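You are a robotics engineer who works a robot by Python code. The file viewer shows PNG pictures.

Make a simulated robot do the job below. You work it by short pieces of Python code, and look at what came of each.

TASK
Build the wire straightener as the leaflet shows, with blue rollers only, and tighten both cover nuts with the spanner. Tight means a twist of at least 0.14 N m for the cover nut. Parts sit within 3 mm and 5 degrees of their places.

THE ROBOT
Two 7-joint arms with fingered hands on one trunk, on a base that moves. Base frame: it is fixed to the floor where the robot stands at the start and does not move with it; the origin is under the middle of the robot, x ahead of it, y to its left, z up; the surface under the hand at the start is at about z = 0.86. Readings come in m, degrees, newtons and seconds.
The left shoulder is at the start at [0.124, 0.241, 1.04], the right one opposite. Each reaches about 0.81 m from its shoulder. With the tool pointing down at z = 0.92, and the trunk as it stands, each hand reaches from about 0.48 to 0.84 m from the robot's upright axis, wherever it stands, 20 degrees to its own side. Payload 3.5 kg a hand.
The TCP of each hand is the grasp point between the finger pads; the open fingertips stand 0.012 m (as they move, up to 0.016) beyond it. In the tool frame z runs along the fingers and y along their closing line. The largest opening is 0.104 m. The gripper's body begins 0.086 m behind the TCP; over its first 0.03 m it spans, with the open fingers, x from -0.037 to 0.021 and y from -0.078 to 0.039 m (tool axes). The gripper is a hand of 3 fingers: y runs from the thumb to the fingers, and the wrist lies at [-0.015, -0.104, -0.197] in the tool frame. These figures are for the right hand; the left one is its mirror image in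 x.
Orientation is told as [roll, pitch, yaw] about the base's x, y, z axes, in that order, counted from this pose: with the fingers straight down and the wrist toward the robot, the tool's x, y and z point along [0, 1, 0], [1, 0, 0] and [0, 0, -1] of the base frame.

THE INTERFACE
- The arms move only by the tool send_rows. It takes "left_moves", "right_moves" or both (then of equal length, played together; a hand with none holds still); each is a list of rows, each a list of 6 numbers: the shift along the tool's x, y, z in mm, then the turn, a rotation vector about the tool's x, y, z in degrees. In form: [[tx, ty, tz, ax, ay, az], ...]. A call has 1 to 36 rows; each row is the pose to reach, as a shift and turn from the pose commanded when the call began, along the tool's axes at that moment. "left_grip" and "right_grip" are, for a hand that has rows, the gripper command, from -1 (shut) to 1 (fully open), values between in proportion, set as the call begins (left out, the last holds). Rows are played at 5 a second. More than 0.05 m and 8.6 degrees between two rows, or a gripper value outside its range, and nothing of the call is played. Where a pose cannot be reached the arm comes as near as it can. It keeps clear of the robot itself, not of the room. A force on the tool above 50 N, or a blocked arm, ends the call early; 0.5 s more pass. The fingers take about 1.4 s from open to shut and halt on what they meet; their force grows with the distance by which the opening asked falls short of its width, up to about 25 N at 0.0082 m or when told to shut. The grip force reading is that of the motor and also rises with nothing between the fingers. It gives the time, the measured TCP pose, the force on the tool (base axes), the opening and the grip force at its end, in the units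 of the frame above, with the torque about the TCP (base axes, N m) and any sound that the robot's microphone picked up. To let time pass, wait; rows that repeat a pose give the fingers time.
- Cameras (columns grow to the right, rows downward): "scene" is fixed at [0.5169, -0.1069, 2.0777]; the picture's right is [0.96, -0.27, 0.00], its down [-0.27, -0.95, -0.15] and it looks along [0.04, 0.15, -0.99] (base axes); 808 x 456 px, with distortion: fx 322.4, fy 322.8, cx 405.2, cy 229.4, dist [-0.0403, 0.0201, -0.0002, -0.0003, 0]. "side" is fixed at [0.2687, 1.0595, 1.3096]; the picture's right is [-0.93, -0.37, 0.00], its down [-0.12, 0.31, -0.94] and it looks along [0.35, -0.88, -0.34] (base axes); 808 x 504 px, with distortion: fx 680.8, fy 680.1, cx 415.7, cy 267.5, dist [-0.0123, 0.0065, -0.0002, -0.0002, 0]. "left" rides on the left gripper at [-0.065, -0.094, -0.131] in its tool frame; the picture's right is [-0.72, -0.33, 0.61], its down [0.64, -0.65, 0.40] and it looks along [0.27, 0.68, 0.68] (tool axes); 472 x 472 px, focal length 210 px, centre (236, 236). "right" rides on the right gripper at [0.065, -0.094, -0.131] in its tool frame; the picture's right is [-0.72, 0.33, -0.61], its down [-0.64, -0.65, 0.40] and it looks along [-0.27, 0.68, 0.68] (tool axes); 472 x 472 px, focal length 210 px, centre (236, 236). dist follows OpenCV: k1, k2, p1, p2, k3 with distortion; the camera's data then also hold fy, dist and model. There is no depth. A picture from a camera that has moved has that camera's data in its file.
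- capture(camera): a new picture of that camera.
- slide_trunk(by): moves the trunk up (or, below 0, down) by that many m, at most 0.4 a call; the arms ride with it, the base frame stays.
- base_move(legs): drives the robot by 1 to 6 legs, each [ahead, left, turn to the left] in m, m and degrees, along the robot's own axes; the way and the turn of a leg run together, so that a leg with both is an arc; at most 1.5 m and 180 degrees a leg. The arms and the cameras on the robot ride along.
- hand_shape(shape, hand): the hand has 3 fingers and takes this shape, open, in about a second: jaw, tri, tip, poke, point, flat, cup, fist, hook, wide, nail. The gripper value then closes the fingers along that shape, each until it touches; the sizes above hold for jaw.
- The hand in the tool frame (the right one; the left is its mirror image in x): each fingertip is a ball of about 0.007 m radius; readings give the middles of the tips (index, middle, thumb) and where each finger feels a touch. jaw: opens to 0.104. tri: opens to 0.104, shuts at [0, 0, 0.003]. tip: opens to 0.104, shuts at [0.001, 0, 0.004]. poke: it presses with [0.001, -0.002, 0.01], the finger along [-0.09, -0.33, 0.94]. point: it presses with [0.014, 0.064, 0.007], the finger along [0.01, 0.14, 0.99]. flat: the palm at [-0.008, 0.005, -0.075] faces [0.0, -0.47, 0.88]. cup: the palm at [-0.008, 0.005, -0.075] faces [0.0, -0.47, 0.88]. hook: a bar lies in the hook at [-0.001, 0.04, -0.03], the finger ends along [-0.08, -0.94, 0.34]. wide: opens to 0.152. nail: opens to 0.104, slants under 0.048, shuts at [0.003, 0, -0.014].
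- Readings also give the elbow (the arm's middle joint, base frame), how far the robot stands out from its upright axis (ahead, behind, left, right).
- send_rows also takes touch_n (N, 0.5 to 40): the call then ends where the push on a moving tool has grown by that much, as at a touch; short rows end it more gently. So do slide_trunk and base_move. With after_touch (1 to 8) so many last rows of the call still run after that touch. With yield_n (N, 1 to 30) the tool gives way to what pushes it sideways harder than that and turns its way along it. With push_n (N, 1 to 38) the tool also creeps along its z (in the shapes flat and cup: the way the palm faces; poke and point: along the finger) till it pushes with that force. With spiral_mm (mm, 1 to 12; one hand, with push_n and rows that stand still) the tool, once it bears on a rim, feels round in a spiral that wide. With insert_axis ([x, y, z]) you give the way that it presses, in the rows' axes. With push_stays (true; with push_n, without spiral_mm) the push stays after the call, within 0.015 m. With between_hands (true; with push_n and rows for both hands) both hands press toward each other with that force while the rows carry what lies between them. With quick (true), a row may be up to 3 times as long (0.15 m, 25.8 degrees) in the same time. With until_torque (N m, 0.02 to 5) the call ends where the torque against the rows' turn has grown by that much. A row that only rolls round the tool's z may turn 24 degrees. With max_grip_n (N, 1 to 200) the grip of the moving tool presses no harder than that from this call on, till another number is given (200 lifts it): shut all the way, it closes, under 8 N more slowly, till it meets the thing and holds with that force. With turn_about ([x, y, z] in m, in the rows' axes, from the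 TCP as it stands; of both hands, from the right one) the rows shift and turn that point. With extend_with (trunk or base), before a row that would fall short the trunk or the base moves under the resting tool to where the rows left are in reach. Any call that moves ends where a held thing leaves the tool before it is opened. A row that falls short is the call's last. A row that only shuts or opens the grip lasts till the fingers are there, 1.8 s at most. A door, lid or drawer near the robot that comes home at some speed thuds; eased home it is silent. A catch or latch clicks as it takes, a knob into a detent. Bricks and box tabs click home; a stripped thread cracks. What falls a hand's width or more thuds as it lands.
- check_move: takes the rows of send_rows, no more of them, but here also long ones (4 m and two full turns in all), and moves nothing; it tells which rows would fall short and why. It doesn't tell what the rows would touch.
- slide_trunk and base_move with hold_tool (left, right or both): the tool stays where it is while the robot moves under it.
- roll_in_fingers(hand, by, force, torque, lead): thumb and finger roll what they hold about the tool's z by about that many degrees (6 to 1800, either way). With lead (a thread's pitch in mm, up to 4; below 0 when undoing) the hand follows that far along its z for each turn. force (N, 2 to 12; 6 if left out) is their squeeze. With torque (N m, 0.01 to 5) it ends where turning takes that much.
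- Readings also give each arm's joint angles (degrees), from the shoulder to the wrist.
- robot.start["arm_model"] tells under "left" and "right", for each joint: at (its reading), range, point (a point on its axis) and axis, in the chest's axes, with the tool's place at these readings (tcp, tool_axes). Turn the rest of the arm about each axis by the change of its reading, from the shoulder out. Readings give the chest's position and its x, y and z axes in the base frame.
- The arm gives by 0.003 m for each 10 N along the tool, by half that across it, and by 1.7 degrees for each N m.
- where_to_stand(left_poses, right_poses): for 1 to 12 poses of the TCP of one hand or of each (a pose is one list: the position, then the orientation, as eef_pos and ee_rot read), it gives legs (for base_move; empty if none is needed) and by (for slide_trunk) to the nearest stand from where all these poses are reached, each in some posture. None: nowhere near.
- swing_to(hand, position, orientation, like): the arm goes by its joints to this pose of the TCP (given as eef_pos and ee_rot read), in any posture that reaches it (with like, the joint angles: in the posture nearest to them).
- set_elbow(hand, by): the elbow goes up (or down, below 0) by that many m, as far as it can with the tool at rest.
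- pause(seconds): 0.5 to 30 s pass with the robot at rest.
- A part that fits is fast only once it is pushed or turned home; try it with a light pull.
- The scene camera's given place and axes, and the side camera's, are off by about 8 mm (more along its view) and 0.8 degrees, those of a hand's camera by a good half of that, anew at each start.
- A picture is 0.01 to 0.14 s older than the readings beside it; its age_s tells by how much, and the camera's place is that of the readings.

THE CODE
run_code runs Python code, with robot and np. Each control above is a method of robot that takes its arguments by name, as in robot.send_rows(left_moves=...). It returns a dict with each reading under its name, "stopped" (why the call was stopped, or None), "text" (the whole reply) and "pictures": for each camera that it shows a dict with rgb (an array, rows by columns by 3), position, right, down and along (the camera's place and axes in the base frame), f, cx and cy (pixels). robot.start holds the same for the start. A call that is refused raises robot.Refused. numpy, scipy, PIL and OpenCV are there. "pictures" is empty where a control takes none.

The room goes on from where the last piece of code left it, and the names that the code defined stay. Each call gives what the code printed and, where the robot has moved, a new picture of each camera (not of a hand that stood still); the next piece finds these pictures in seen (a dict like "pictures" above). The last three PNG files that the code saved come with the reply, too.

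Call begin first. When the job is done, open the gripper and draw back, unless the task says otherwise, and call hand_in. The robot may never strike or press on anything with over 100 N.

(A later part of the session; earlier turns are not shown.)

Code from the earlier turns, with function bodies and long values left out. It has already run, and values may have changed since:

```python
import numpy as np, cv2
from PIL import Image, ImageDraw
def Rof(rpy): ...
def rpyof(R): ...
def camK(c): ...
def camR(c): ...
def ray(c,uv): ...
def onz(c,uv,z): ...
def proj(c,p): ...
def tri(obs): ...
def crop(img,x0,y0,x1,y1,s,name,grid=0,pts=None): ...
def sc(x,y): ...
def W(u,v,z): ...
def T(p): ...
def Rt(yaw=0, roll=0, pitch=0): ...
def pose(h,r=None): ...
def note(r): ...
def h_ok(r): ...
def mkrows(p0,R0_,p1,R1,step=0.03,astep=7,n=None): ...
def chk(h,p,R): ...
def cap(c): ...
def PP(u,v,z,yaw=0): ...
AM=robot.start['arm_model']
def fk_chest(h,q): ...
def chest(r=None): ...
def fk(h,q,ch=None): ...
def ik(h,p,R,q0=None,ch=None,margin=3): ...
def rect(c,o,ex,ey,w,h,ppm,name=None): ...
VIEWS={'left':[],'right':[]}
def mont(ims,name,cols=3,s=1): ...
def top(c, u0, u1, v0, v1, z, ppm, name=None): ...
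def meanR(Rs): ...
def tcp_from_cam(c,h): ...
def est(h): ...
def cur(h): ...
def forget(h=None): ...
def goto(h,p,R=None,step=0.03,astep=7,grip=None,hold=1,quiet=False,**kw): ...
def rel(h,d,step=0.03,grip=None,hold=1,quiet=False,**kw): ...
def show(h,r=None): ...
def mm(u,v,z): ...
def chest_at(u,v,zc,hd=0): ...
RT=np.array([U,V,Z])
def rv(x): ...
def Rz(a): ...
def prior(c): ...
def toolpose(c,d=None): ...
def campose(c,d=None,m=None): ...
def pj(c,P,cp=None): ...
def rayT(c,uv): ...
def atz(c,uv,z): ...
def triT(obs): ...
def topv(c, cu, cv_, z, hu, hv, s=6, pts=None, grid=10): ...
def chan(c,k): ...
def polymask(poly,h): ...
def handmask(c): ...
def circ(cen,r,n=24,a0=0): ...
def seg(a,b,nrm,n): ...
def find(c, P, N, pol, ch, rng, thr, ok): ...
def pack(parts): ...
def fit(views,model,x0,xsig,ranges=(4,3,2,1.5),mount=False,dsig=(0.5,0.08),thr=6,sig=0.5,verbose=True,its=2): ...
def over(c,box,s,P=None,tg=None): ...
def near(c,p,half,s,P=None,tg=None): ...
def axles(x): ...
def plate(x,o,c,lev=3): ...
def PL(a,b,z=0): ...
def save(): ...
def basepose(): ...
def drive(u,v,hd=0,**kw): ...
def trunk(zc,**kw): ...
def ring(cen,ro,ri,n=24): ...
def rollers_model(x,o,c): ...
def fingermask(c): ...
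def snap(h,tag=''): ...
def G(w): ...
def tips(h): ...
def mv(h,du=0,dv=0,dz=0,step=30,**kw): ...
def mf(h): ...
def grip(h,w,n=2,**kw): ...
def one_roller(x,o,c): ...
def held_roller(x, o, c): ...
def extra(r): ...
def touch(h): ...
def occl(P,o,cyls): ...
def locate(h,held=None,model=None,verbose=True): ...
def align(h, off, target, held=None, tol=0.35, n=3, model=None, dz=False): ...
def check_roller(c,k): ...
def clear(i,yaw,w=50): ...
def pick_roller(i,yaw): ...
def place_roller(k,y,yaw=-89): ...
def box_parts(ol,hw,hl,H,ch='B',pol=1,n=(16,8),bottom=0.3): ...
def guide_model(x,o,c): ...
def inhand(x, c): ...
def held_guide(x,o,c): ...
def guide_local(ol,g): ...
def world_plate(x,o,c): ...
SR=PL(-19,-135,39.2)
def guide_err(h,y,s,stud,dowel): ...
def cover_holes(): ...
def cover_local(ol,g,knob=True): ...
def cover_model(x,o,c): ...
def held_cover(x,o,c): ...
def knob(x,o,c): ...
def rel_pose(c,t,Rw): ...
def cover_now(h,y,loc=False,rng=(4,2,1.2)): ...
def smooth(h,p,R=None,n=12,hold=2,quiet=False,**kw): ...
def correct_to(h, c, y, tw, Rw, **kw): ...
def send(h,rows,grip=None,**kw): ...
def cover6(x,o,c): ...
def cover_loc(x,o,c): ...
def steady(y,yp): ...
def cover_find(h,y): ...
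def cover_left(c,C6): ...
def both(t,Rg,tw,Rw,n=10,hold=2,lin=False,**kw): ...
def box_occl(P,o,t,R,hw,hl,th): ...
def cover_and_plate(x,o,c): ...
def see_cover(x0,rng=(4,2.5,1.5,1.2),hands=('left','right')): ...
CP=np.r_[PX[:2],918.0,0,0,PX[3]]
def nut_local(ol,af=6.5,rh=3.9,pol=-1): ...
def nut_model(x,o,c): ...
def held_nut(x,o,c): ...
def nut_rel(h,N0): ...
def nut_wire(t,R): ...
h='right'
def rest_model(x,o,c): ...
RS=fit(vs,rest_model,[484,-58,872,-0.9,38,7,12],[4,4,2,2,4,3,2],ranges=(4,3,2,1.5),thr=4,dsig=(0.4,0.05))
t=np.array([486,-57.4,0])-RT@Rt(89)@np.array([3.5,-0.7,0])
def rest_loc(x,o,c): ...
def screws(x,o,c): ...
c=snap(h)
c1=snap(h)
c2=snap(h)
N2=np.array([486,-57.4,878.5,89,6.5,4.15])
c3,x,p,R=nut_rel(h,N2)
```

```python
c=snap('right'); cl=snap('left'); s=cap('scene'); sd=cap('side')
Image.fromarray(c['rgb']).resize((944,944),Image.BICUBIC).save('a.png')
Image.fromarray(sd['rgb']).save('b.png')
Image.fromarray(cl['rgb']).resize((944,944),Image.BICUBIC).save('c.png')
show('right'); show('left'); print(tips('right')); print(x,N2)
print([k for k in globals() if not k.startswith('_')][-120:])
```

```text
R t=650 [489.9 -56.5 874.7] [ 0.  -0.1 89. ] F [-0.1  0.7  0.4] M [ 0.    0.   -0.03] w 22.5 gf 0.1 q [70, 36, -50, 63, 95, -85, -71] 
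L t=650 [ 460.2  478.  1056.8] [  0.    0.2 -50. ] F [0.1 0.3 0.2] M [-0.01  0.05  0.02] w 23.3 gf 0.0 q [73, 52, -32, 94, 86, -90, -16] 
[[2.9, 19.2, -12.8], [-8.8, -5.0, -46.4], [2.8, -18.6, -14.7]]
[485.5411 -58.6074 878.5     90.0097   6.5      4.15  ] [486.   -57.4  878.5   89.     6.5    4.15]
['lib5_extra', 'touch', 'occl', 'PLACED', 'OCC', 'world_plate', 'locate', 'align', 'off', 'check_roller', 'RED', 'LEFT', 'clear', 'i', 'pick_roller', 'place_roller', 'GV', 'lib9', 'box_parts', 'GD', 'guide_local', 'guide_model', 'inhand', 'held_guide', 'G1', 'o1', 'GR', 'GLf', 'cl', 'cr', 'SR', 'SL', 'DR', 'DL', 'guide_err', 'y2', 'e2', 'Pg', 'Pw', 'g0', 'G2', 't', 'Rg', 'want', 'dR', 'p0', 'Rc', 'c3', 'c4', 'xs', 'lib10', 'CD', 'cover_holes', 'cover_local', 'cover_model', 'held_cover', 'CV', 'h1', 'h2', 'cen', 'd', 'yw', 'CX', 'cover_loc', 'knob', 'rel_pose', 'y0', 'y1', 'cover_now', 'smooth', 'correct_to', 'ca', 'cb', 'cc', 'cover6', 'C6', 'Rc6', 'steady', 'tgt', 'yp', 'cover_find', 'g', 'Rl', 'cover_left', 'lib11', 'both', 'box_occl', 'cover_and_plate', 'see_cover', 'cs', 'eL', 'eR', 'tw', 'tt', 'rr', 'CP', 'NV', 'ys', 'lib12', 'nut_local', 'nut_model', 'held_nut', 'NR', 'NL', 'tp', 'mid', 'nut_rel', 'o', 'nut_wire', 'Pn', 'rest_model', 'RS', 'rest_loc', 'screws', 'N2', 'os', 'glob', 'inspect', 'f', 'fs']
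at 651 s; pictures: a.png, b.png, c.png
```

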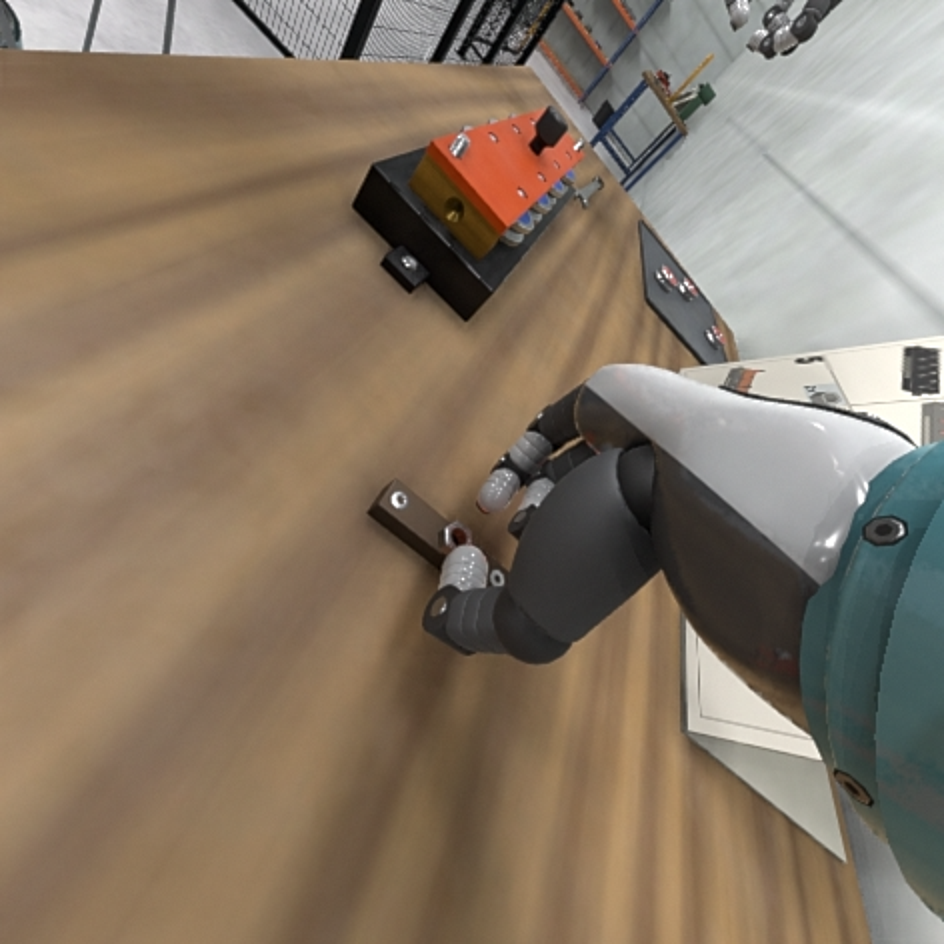

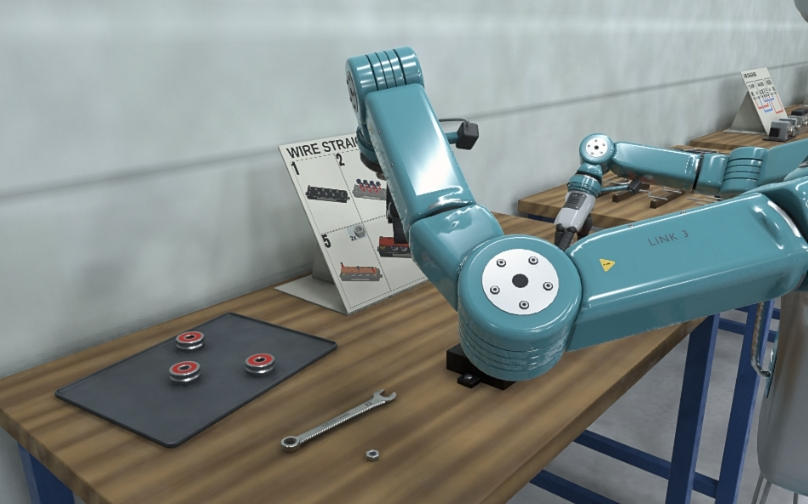

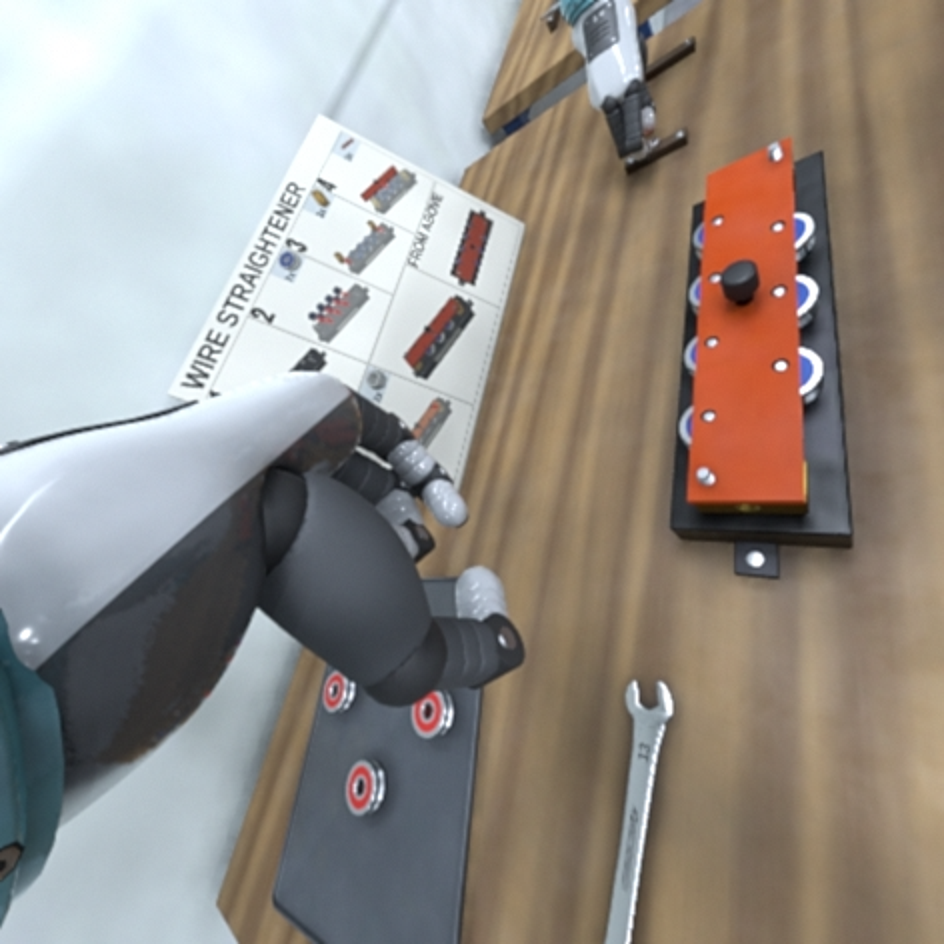

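```python
h='right'
mv(h,0,0,45,step=15,hold=1)
note(robot.hand_shape(shape='tip',hand=h)); 
grip(h,26,n=2,max_grip_n=6); print(tips(h))
goto(h,mm(485.5,-58.0,897),Rt(89),step=0.012,hold=3)
c=snap(h); print(toolpose(c)[0]); print(tips(h))
c['mask']=np.zeros((472,472),bool)
x=fit([c],nut_model,N2.copy()*0+x,[3,3,0,4,0,0],ranges=(3,2,1.2),thr=6,dsig=(0.01,0.001))
p,R=toolpose(c); print('nut in tool',R.T@(x[:3]-p))
Pn=nut_wire(x[:3],Rz(x[3]))
mont([near(c,x[:3],40,8),near(c,x[:3],40,8,Pn)],'a.png',2)
```

```text
R t=652 [489.9 -55.7 920.2] [-0.  -0.1 89. ] F [-0.1 -0.3  0.4] M [-0.   -0.03 -0.01] w 22.5 gf 0.0 q [73, 37, -49, 66, 96, -89, -67] 
R t=655 [490.  -56.5 918.7] [ 0.1 -0.1 88.9] F [ 0.1 -0.5  0.5] M [ 0.01 -0.01 -0.01] w 24.6 gf 0.0 q [73, 37, -49, 66, 96, -89, -67] 
[[0.3, 18.8, 4.0], [-8.8, -5.0, -46.4], [0.1, -21.3, 3.5]]
R t=656 [486.6 -58.  897.3] [ 0.1 -0.1 89. ] F [-0.5 -0.6  1. ] M [ 0.   -0.01 -0.01] w 24.6 gf 0.0 q [71, 37, -49, 66, 95, -87, -69] 
[486.7742 -57.4405 897.2954]
[[0.3, 18.8, 4.0], [-8.8, -5.0, -46.4], [0.1, -21.3, 3.5]]
fit n 38 med|r| 0.15 x [485.18 -58.58 878.5   90.3    6.5    4.15] sd [0.13 0.13 3.13]
nut in tool [ 1.5572 -1.1974 18.7949]
at 656 s; pictures: scene, right, side, a.png
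```

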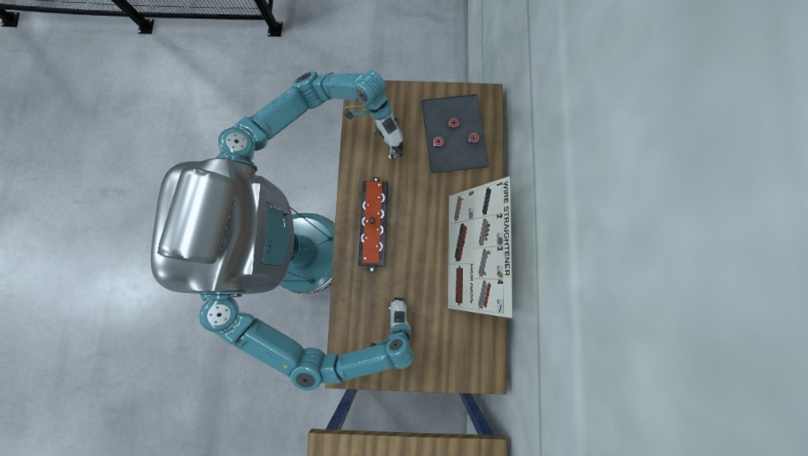

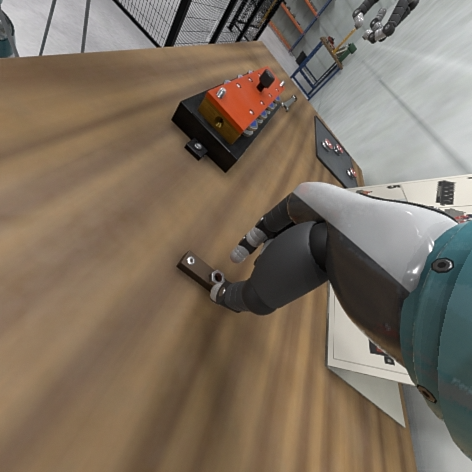

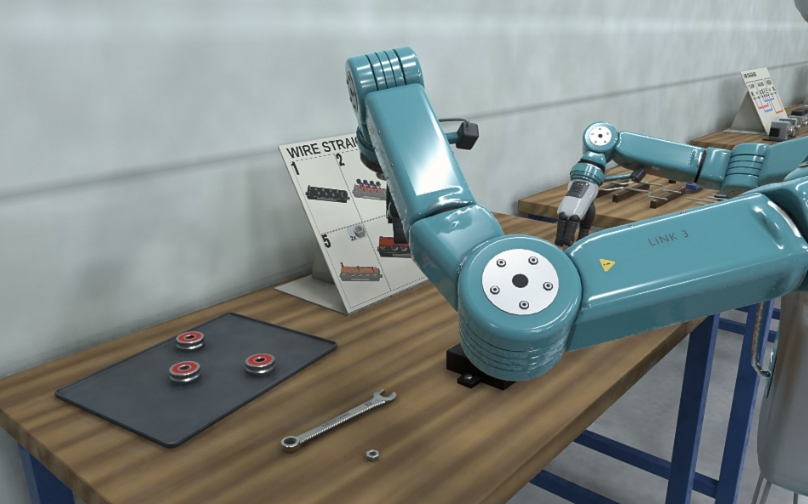

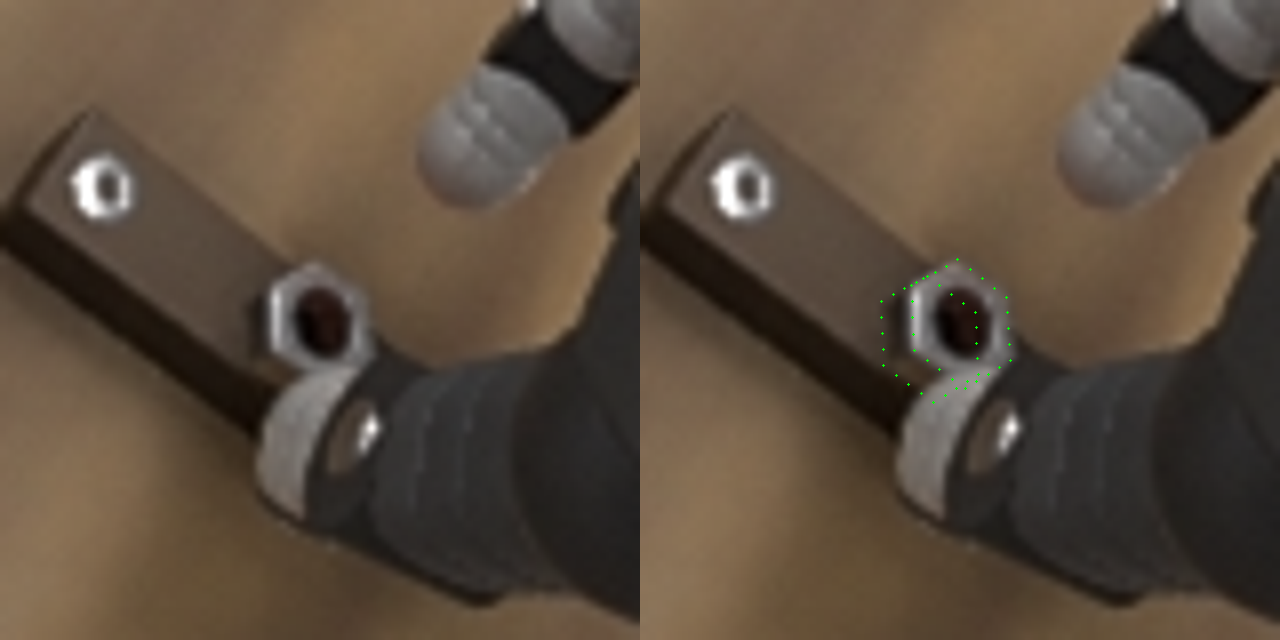

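```python
def nrel(h,x0,dz=0):
    c=snap(h); c['mask']=np.zeros((472,472),bool)
    x=fit([c],nut_model,x0,[3,3,0,0.01,0,0],ranges=(2.5,1.5,1.2),thr=6,dsig=(0.01,0.001),verbose=False)
    p,R=toolpose(c); e=R.T@(x[:3]-p); print('  nut in tool',np.round(e,2),'n',fit.n,'x',np.round(x[:4],2),'tool',np.round(p,2)); return c,x,e
grip(h,21,n=2); print(tips(h))
mv(h,-1.4,0,-9,step=5,hold=2)
c1,x,e=nrel(h,x)
mv(h,0,0,-7.5,step=3,hold=2,touch_n=4)
c2,x,e=nrel(h,x)
mont([near(c1,x[:3],40,8),near(c2,x[:3],40,8,nut_wire(x[:3],Rz(x[3])))],'a.png',2)
```

```text
R t=657 [486.6 -58.  897.5] [ 0.1 -0.1 89. ] F [-1.  -0.1  0.5] M [-0.03  0.    0.01] w 21.2 gf 0.1 q [71, 37, -49, 66, 95, -87, -69] 
[[0.2, 18.1, 4.1], [-8.8, -5.0, -46.4], [0.7, -17.8, 2.7]]
R t=658 [484.4 -58.2 889.8] [ 0.1 -0.1 88.9] F [ 0.5 -0.6  0.1] M [-0.    0.01 -0.04] w 21.1 gf 0.1 q [70, 37, -49, 66, 95, -86, -69] 
  nut in tool [ 0.24 -1.26 11.1 ] n 33 x [484.36 -59.31 878.5   90.3 ] tool [484.64 -58.07 889.6 ]
R t=659 [483.8 -58.  880.9] [ 0.1 -0.1 89. ] F [ 0.2 -0.  -0.5] M [ 0.    0.   -0.01] w 21.1 gf 0.1 q [69, 37, -49, 66, 94, -85, -70] 
  nut in tool [-0.52 -1.14  2.6 ] n 37 x [484.64 -58.46 878.5   90.3 ] tool [484.15 -57.32 881.1 ]
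at 659 s; pictures: scene, right, side, a.png
```

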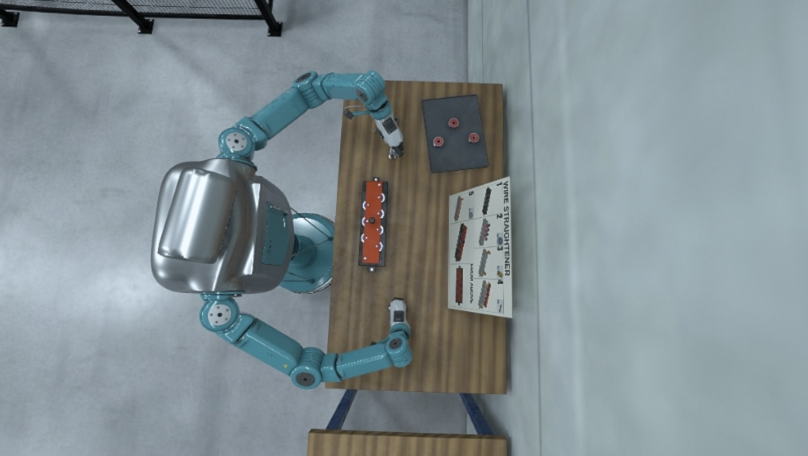

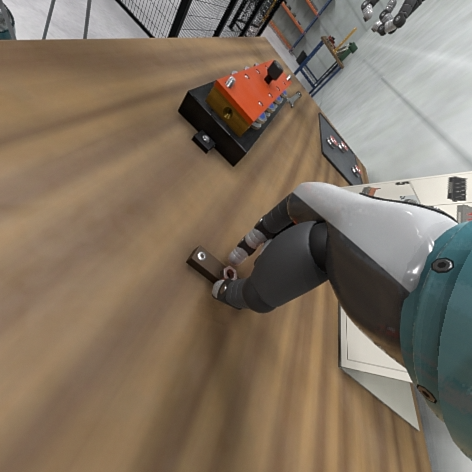

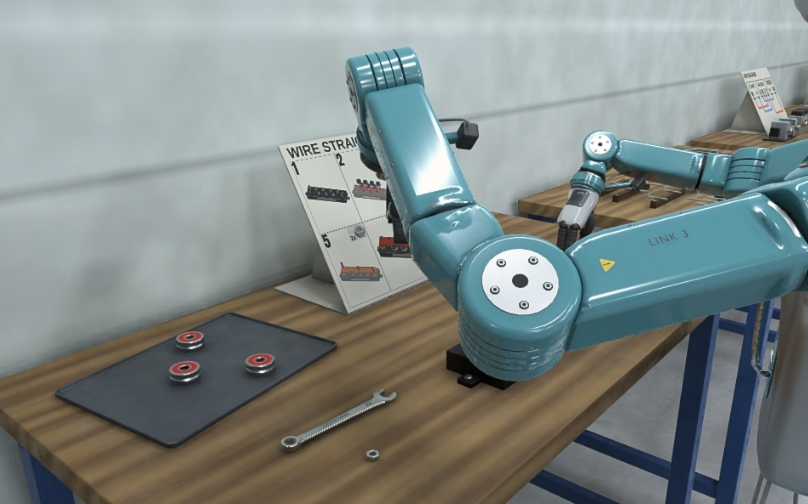

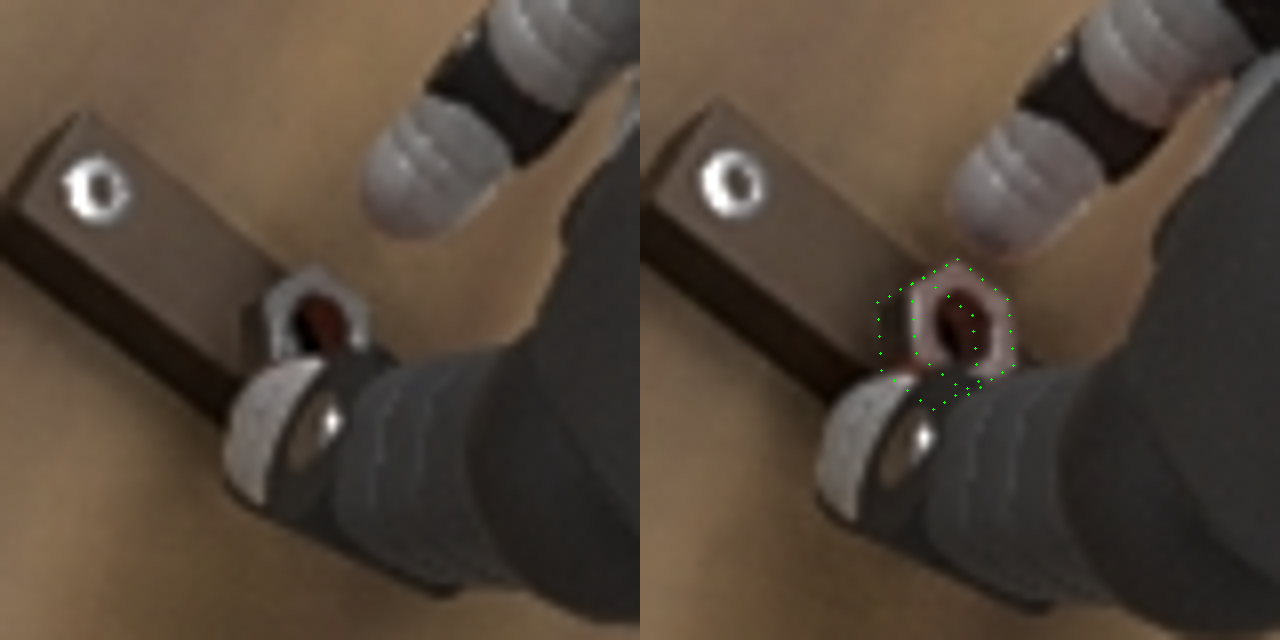

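```python
mv(h,0.9,0,-1.3,step=3,hold=2)
c1,x,e=nrel(h,x)
grip(h,0,n=3,max_grip_n=6); print(tips(h),touch(h))
c2,x2,e=nrel(h,x)
mont([near(c1,x[:3],40,8),near(c2,x[:3],40,8)],'a.png',2)
```

```text
R t=660 [485.1 -57.9 879.4] [ 0.  -0.1 89. ] F [-0.1 -0.3 -0.1] M [0.03 0.02 0.03] w 21.1 gf 0.1 q [69, 37, -49, 65, 94, -85, -70] 
  nut in tool [ 0.35 -1.17  0.83] n 40 x [484.85 -59.16 878.5   90.3 ] tool [485.22 -58.   879.33]
R t=661 [484.9 -57.8 879.7] [ 0.  -0.1 89.1] F [ 0.3 -1.4  2.4] M [0.02 0.01 0.01] w 9.9 gf 5.8 q [69, 37, -49, 65, 94, -85, -70] 
[[1.2, 11.3, 4.4], [-8.7, -2.9, -53.7], [-0.3, -11.5, 3.1]] ['right_touch: [[0.0011, 0.0062, 0.0049], -, [0.0001, -0.0076, 0.0045]]']
  nut in tool [ 0.27 -0.38  1.23] n 24 x [484.92 -57.91 878.5   90.3 ] tool [485.2  -57.54 879.73]
at 661 s; pictures: scene, right, side, a.png
```

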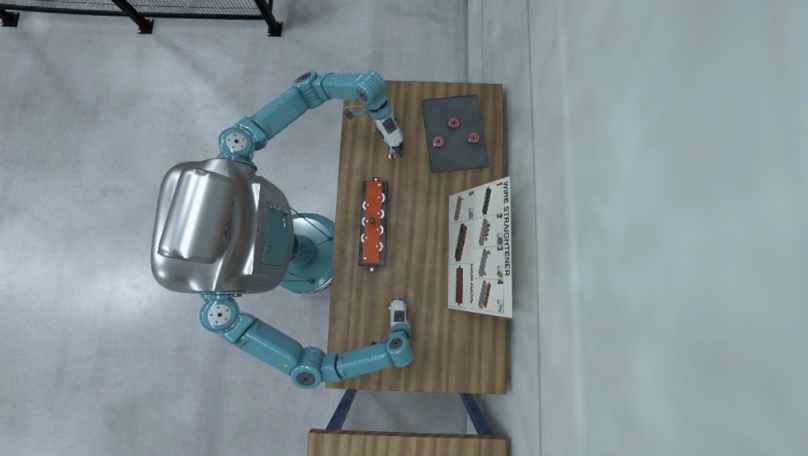

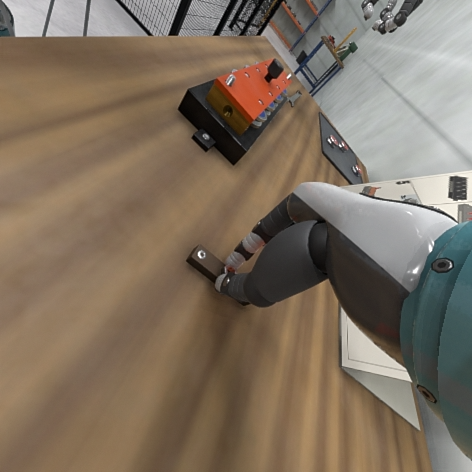

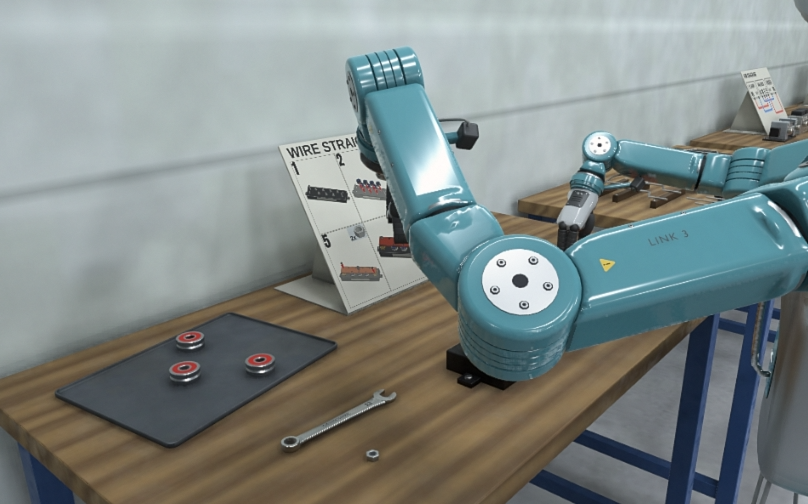

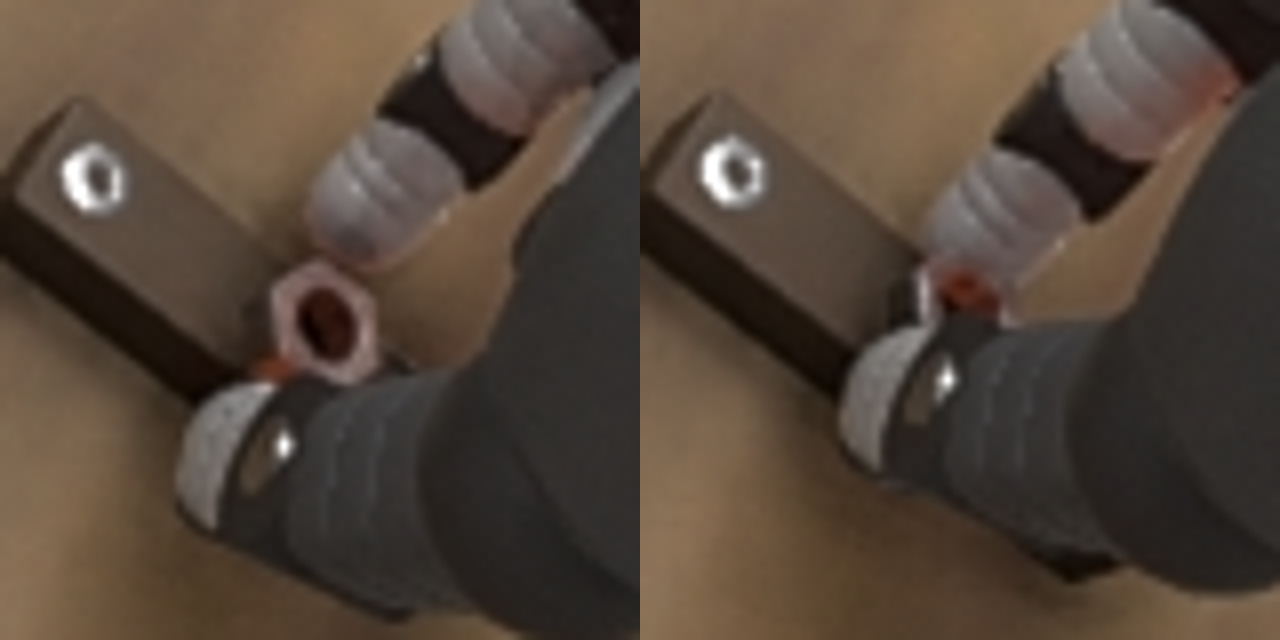

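```python
mv(h,0,0,4,step=2,hold=2); print(tips(h),touch(h))
c1=snap(h)
mv(h,0,0,8,step=4,hold=4); print(tips(h),touch(h))
c2=snap(h)
y=np.array([0.3,-0.4,1.4,0,0,0.])
ims=[]
for c in (c1,c2):
    t,R=inhand(y,c); ims+= [near(c,t,25,12),near(c,t,25,12,nut_wire(t,R))]
mont(ims,'a.png',2)
```

```text
R t=662 [484.8 -58.4 884.3] [ 0.  -0.1 88.9] F [-0.2  0.7 -0.3] M [ 0.   -0.01  0.01] w 9.8 gf 6.5 q [69, 37, -49, 66, 94, -86, -70] 
[[1.2, 11.3, 4.4], [-7.8, -1.3, -58.3], [-0.3, -11.5, 3.1]] ['right_touch: [[0.001, 0.0062, 0.0036], -, [0.0018, -0.0071, 0.0019]]']
R t=664 [484.7 -57.6 892.1] [ 0.  -0.  88.9] F [ 0.3  0.4 -0.1] M [ 0.03 -0.01 -0.03] w 9.8 gf 6.0 q [70, 37, -49, 66, 95, -86, -69] 
[[1.2, 11.3, 4.4], [-7.8, -1.3, -58.3], [-0.3, -11.5, 3.1]] ['right_touch: [[0.0015, 0.0061, 0.0046], -, [0.0013, -0.0069, 0.0029]]']
at 664 s; pictures: scene, right, side, a.png
```

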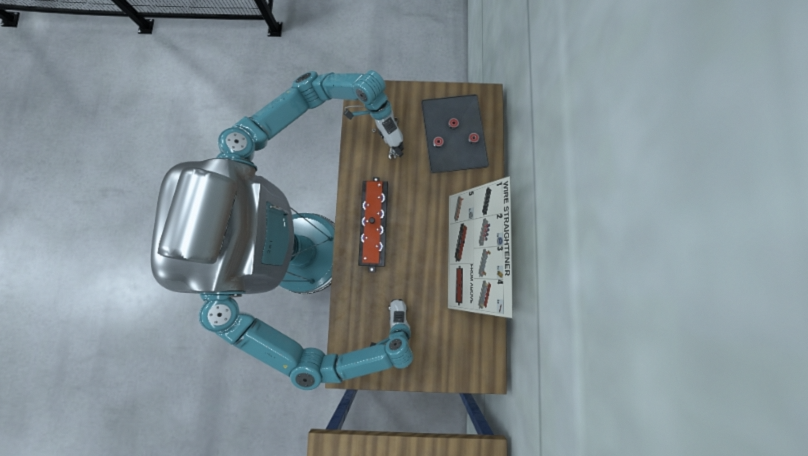

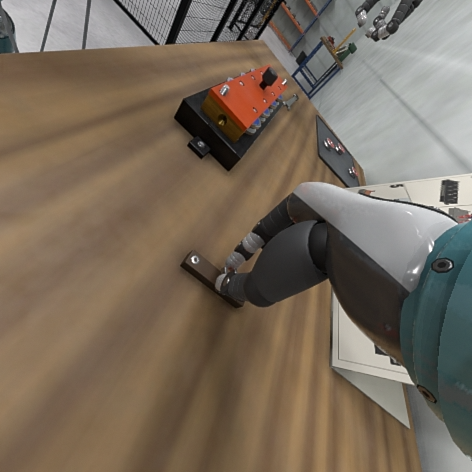

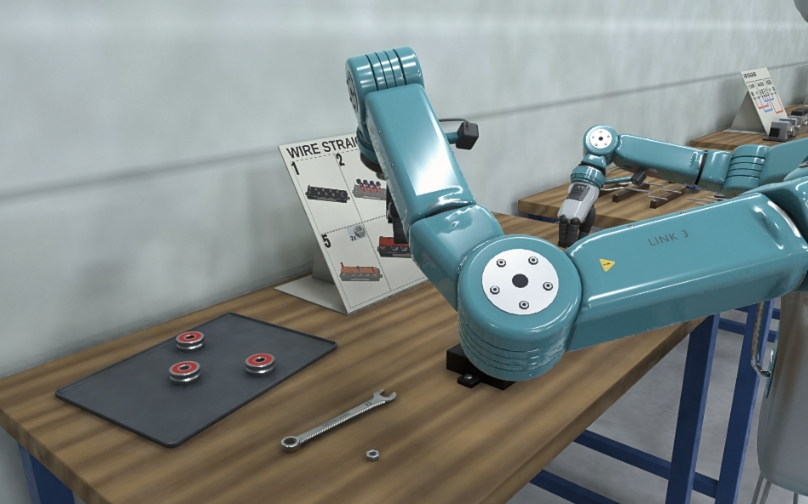

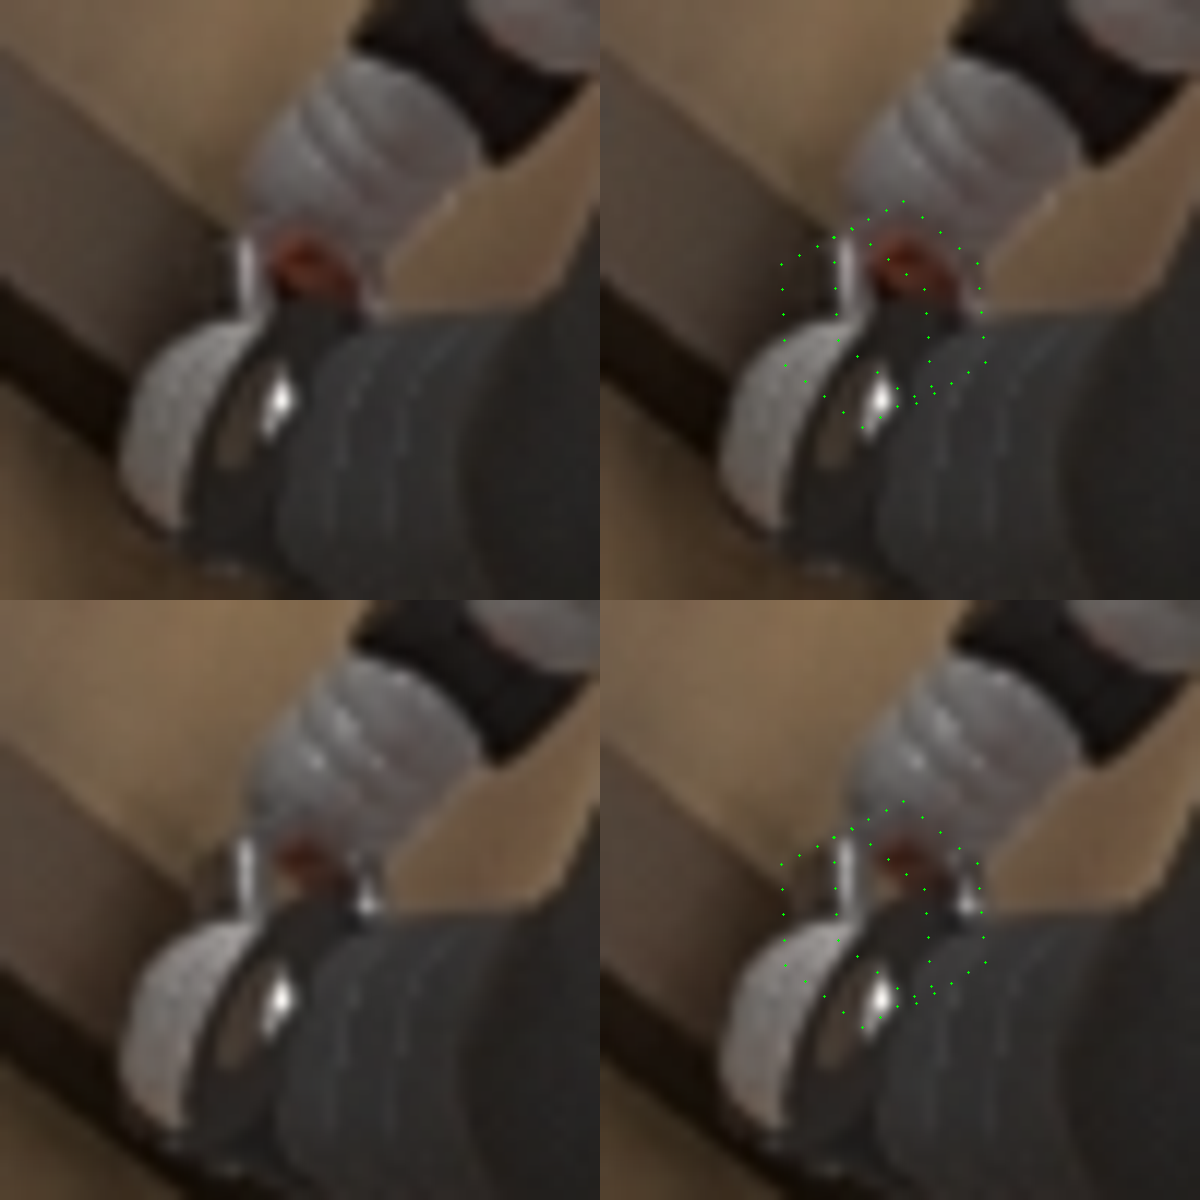

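```python
mv(h,0,0,75,step=15,hold=1); print(touch(h))
for yw in (20,35,50,65,89):
    q,e=ik('right',mm(SR[0],SR[1],935),Rt(yw)); print(yw,np.round(q),round(e,2))
for P_,yw in (((480,215,890),-90),((480,215,900),-75),((490,200,900),-100),((470,230,930),-90)):
    q,e=ik('left',mm(*P_),Rt(yw)); print(P_,yw,np.round(q),round(e,2))
print(AM['right']['range'],AM['left']['range'])
```

```text
R t=665 [485.  -56.8 966.1] [-0.1 -0.1 88.9] F [ 0.2 -0.6 -1. ] M [-0.04 -0.   -0.01] w 9.9 gf 5.7 q [77, 38, -48, 69, 98, -92, -63] 
['right_touch: [[0.0004, 0.0062, 0.0043], -, [0.0019, -0.007, 0.0028]]']
20 [ 72.  33. -68. 129.  42. -93.  62.] 0.01
35 [ 72.  37. -66. 127.  49. -82.  46.] 0.0
50 [ 70.  39. -63. 124.  59. -75.  26.] 0.01
65 [ 64.  36. -53. 118.  68. -78.   3.] 0.0
89 [ 67.  33. -53. 108.  84. -80. -26.] 0.0
(480, 215, 890) -90 [ 74.  17. -58.  70.  85. -76. -48.] 0.0
(480, 215, 900) -75 [ 73.  21. -61.  80.  78. -69. -26.] 0.0
(490, 200, 900) -100 [ 78.  10. -59.  56.  90. -81. -62.] 0.0
(470, 230, 930) -90 [ 78.  22. -60.  76.  90. -77. -43.] 0.01
[[-66.0, 170.0], [-23.0, 147.0], [-147.0, 147.0], [2.0, 144.0], [-164.0, 164.0], [-115.0, 115.0], [-172.0, 172.0]] [[-66.0, 170.0], [-23.0, 147.0], [-147.0, 147.0], [2.0, 144.0], [-164.0, 164.0], [-115.0, 115.0], [-172.0, 172.0]]
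at 665 s; pictures: scene, right, side
```

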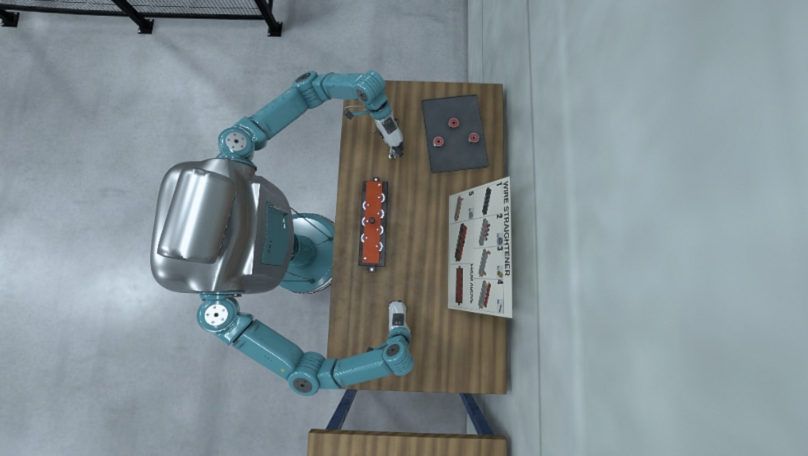

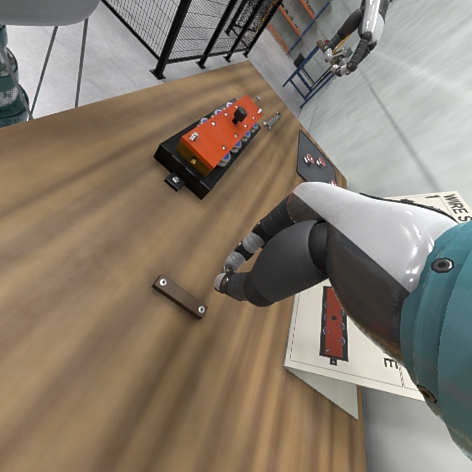

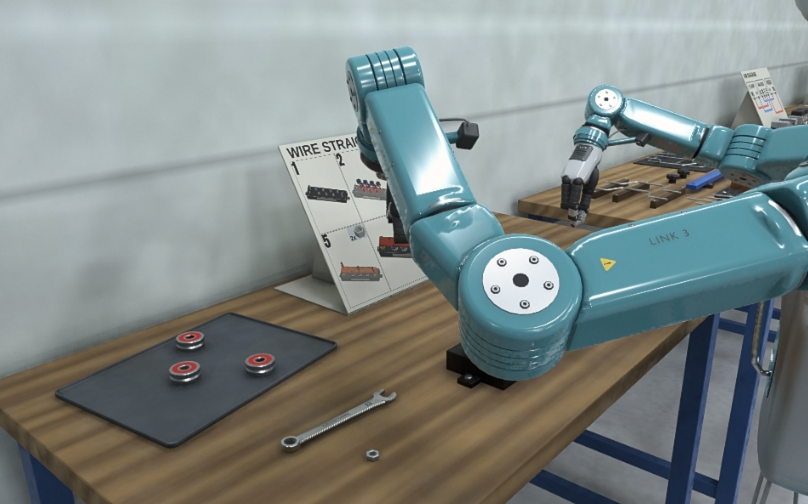

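```python
smooth('right',mm(SR[0],SR[1],960),Rt(20),n=20); print(touch(h))
goto('left',mm(478,260,1010),Rt(-88),step=0.03,hold=0)
goto('left',mm(478,215,900),Rt(-90),step=0.015,hold=2,touch_n=8)
asm=lambda x,o,c: cover_and_plate(CP,o,c)
c=locate('right',model=asm); cl=locate('left',model=asm)
t,R=inhand(y,c); print(t,toolpose(c)[0])
Ps=circ(SR,3.2,12)[0]
mont([near(c,(t+SR)/2,40,8,np.r_[Ps]),near(cl,(t+SR)/2,40,8,np.r_[nut_wire(t,R),Ps]),near(cl,(t+SR)/2,40,8)],'a.png',3)
```

```text
R t=670 [369.9 119.6 957.6] [-0.1 -0.3 19.9] F [ 1.  -0.3 -0.5] M [-0.01 -0.    0.01] w 9.8 gf 6.0 q [70, 30, -60, 128, 42, -98, 58] 
['right_touch: [[0.0011, 0.0058, 0.004], -, [0.0009, -0.0076, 0.003]]']
L t=672 [ 479.1  256.8 1011.3] [  0.1  -0.  -88.3] F [-0.4 -0.2 -0.2] M [-0.02 -0.02  0.  ] w 23.3 gf 0.1 q [80, 19, -45, 75, 85, -91, -40] 
L t=677 [479.1 215.7 899.7] [  0.1   0.  -89.7] F [0.2 0.5 0.3] M [ 0.03 -0.03 -0.02] w 23.3 gf 0.1 q [70, 14, -49, 70, 78, -81, -47] 
  locate n 150 med 0.34 d [ 0.12  0.27  0.27 -0.03  0.01  0.07] sd [0.19 0.13 0.22]
  locate n 208 med 0.25 d [-0.14  0.58 -0.45  0.    0.06 -0.03] sd [0.03 0.09 0.12]
[369.7792 120.2878 956.7395] [370.2511 120.1431 958.1418]
at 677 s; pictures: scene, right, left, side, a.png
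```

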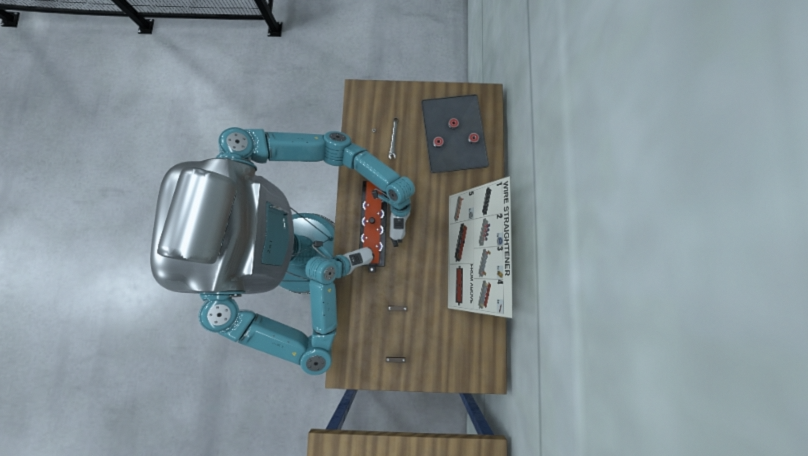

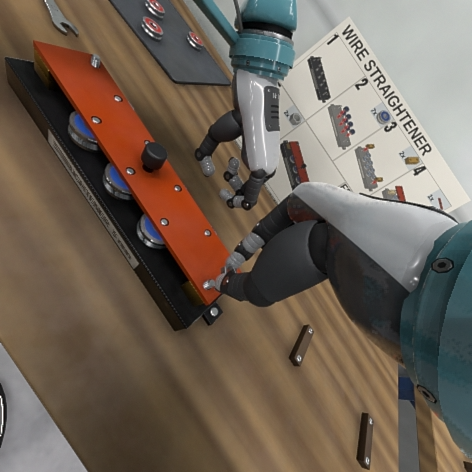

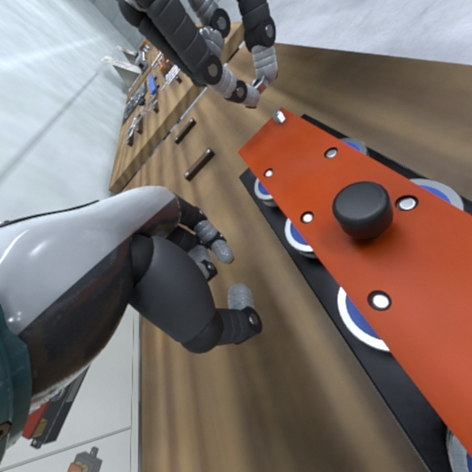

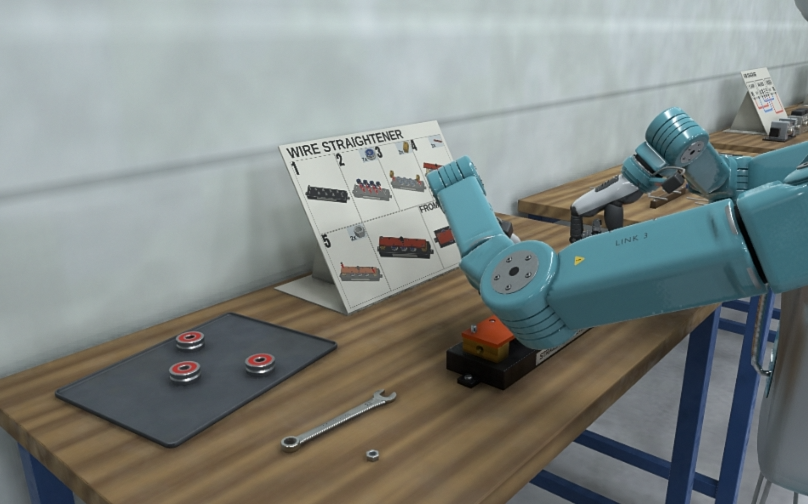

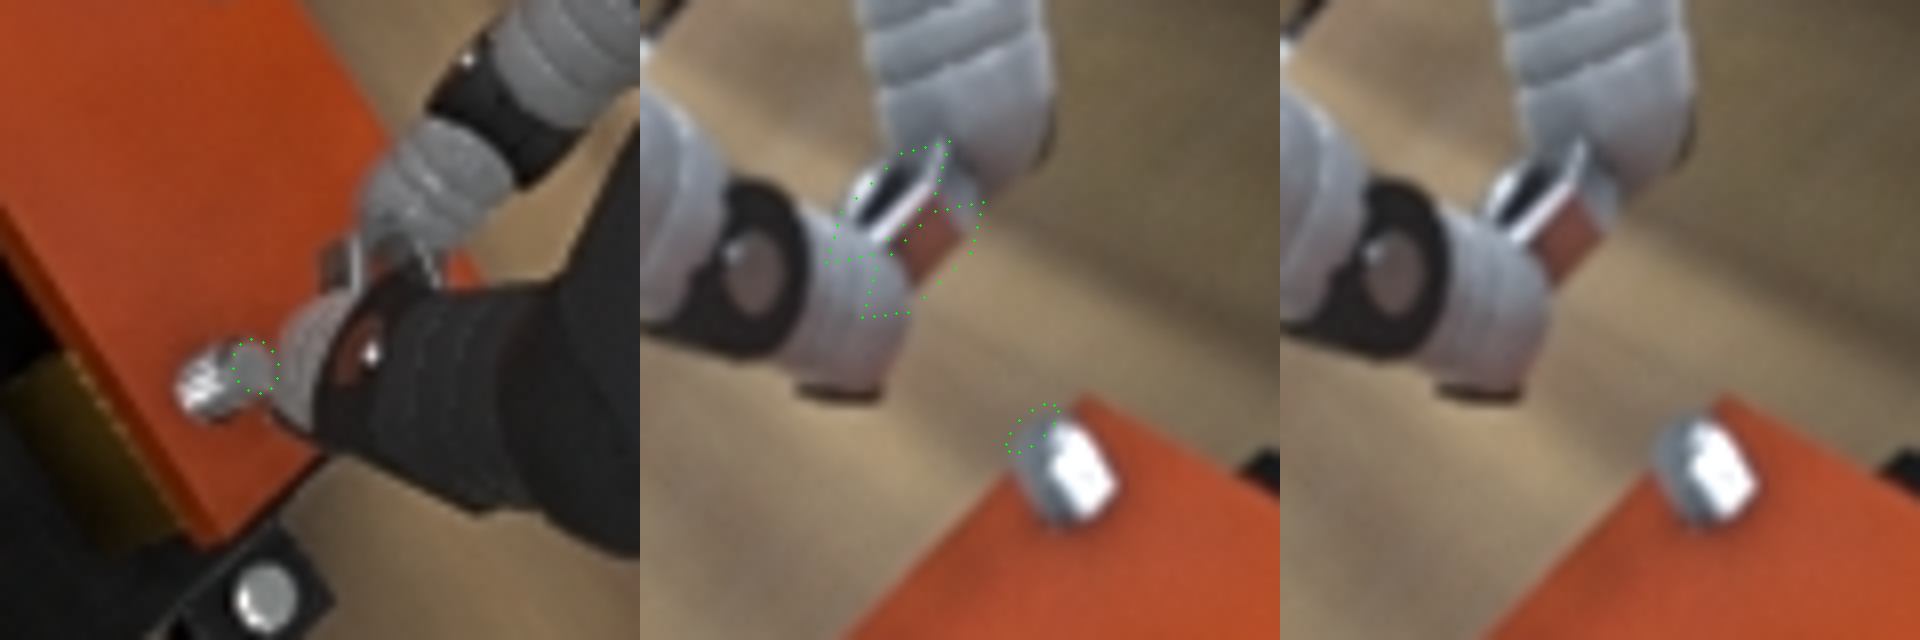

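```python
mv(h,-0.9,-1.5,-19.5,step=6,hold=2)
c,e=align(h,[0.4,-0.3,7.5],SR,held=(24,-14,40),model=asm,tol=0.35,n=3)
cl=snap('left'); cl['d']=VIEWS['left'][-2]['d'].copy(); fit([cl],asm,[0.],[0],ranges=(1.5,1.2),verbose=False,dsig=(0.6,0.06),sig=0.4)
t,R=inhand(y,c); print(t,toolpose(c)[0],touch(h))
mont([near(c,(t+SR)/2,24,12,np.r_[Ps]),near(cl,(t+SR)/2,24,12,np.r_[nut_wire(t,R),Ps]),near(cl,(t+SR)/2,24,12)],'a.png',3)
```

```text
R t=679 [369.  118.4 939.8] [-0.1 -0.2 19.9] F [ 0.2 -0.   0.4] M [-0.02  0.02  0.02] w 9.8 gf 5.8 q [67, 30, -62, 128, 39, -96, 58] 
  locate n 146 med 0.27 d [-0.24  0.8   0.19 -0.03  0.01  0.05] sd [0.2  0.13 0.22]
  err [-0.06 -0.69 -4.86]
  locate n 146 med 0.33 d [ 0.07  0.18  0.13 -0.03  0.    0.03] sd [0.21 0.14 0.22]
  err [ 0.11  0.07 -4.68]
[368.7049 118.476  938.4681] [369.1768 118.3301 939.8702] ['right_touch: [[0.0008, 0.0059, 0.004], -, [0.0016, -0.0067, 0.0025]]']
at 679 s; pictures: scene, right, side, a.png
```

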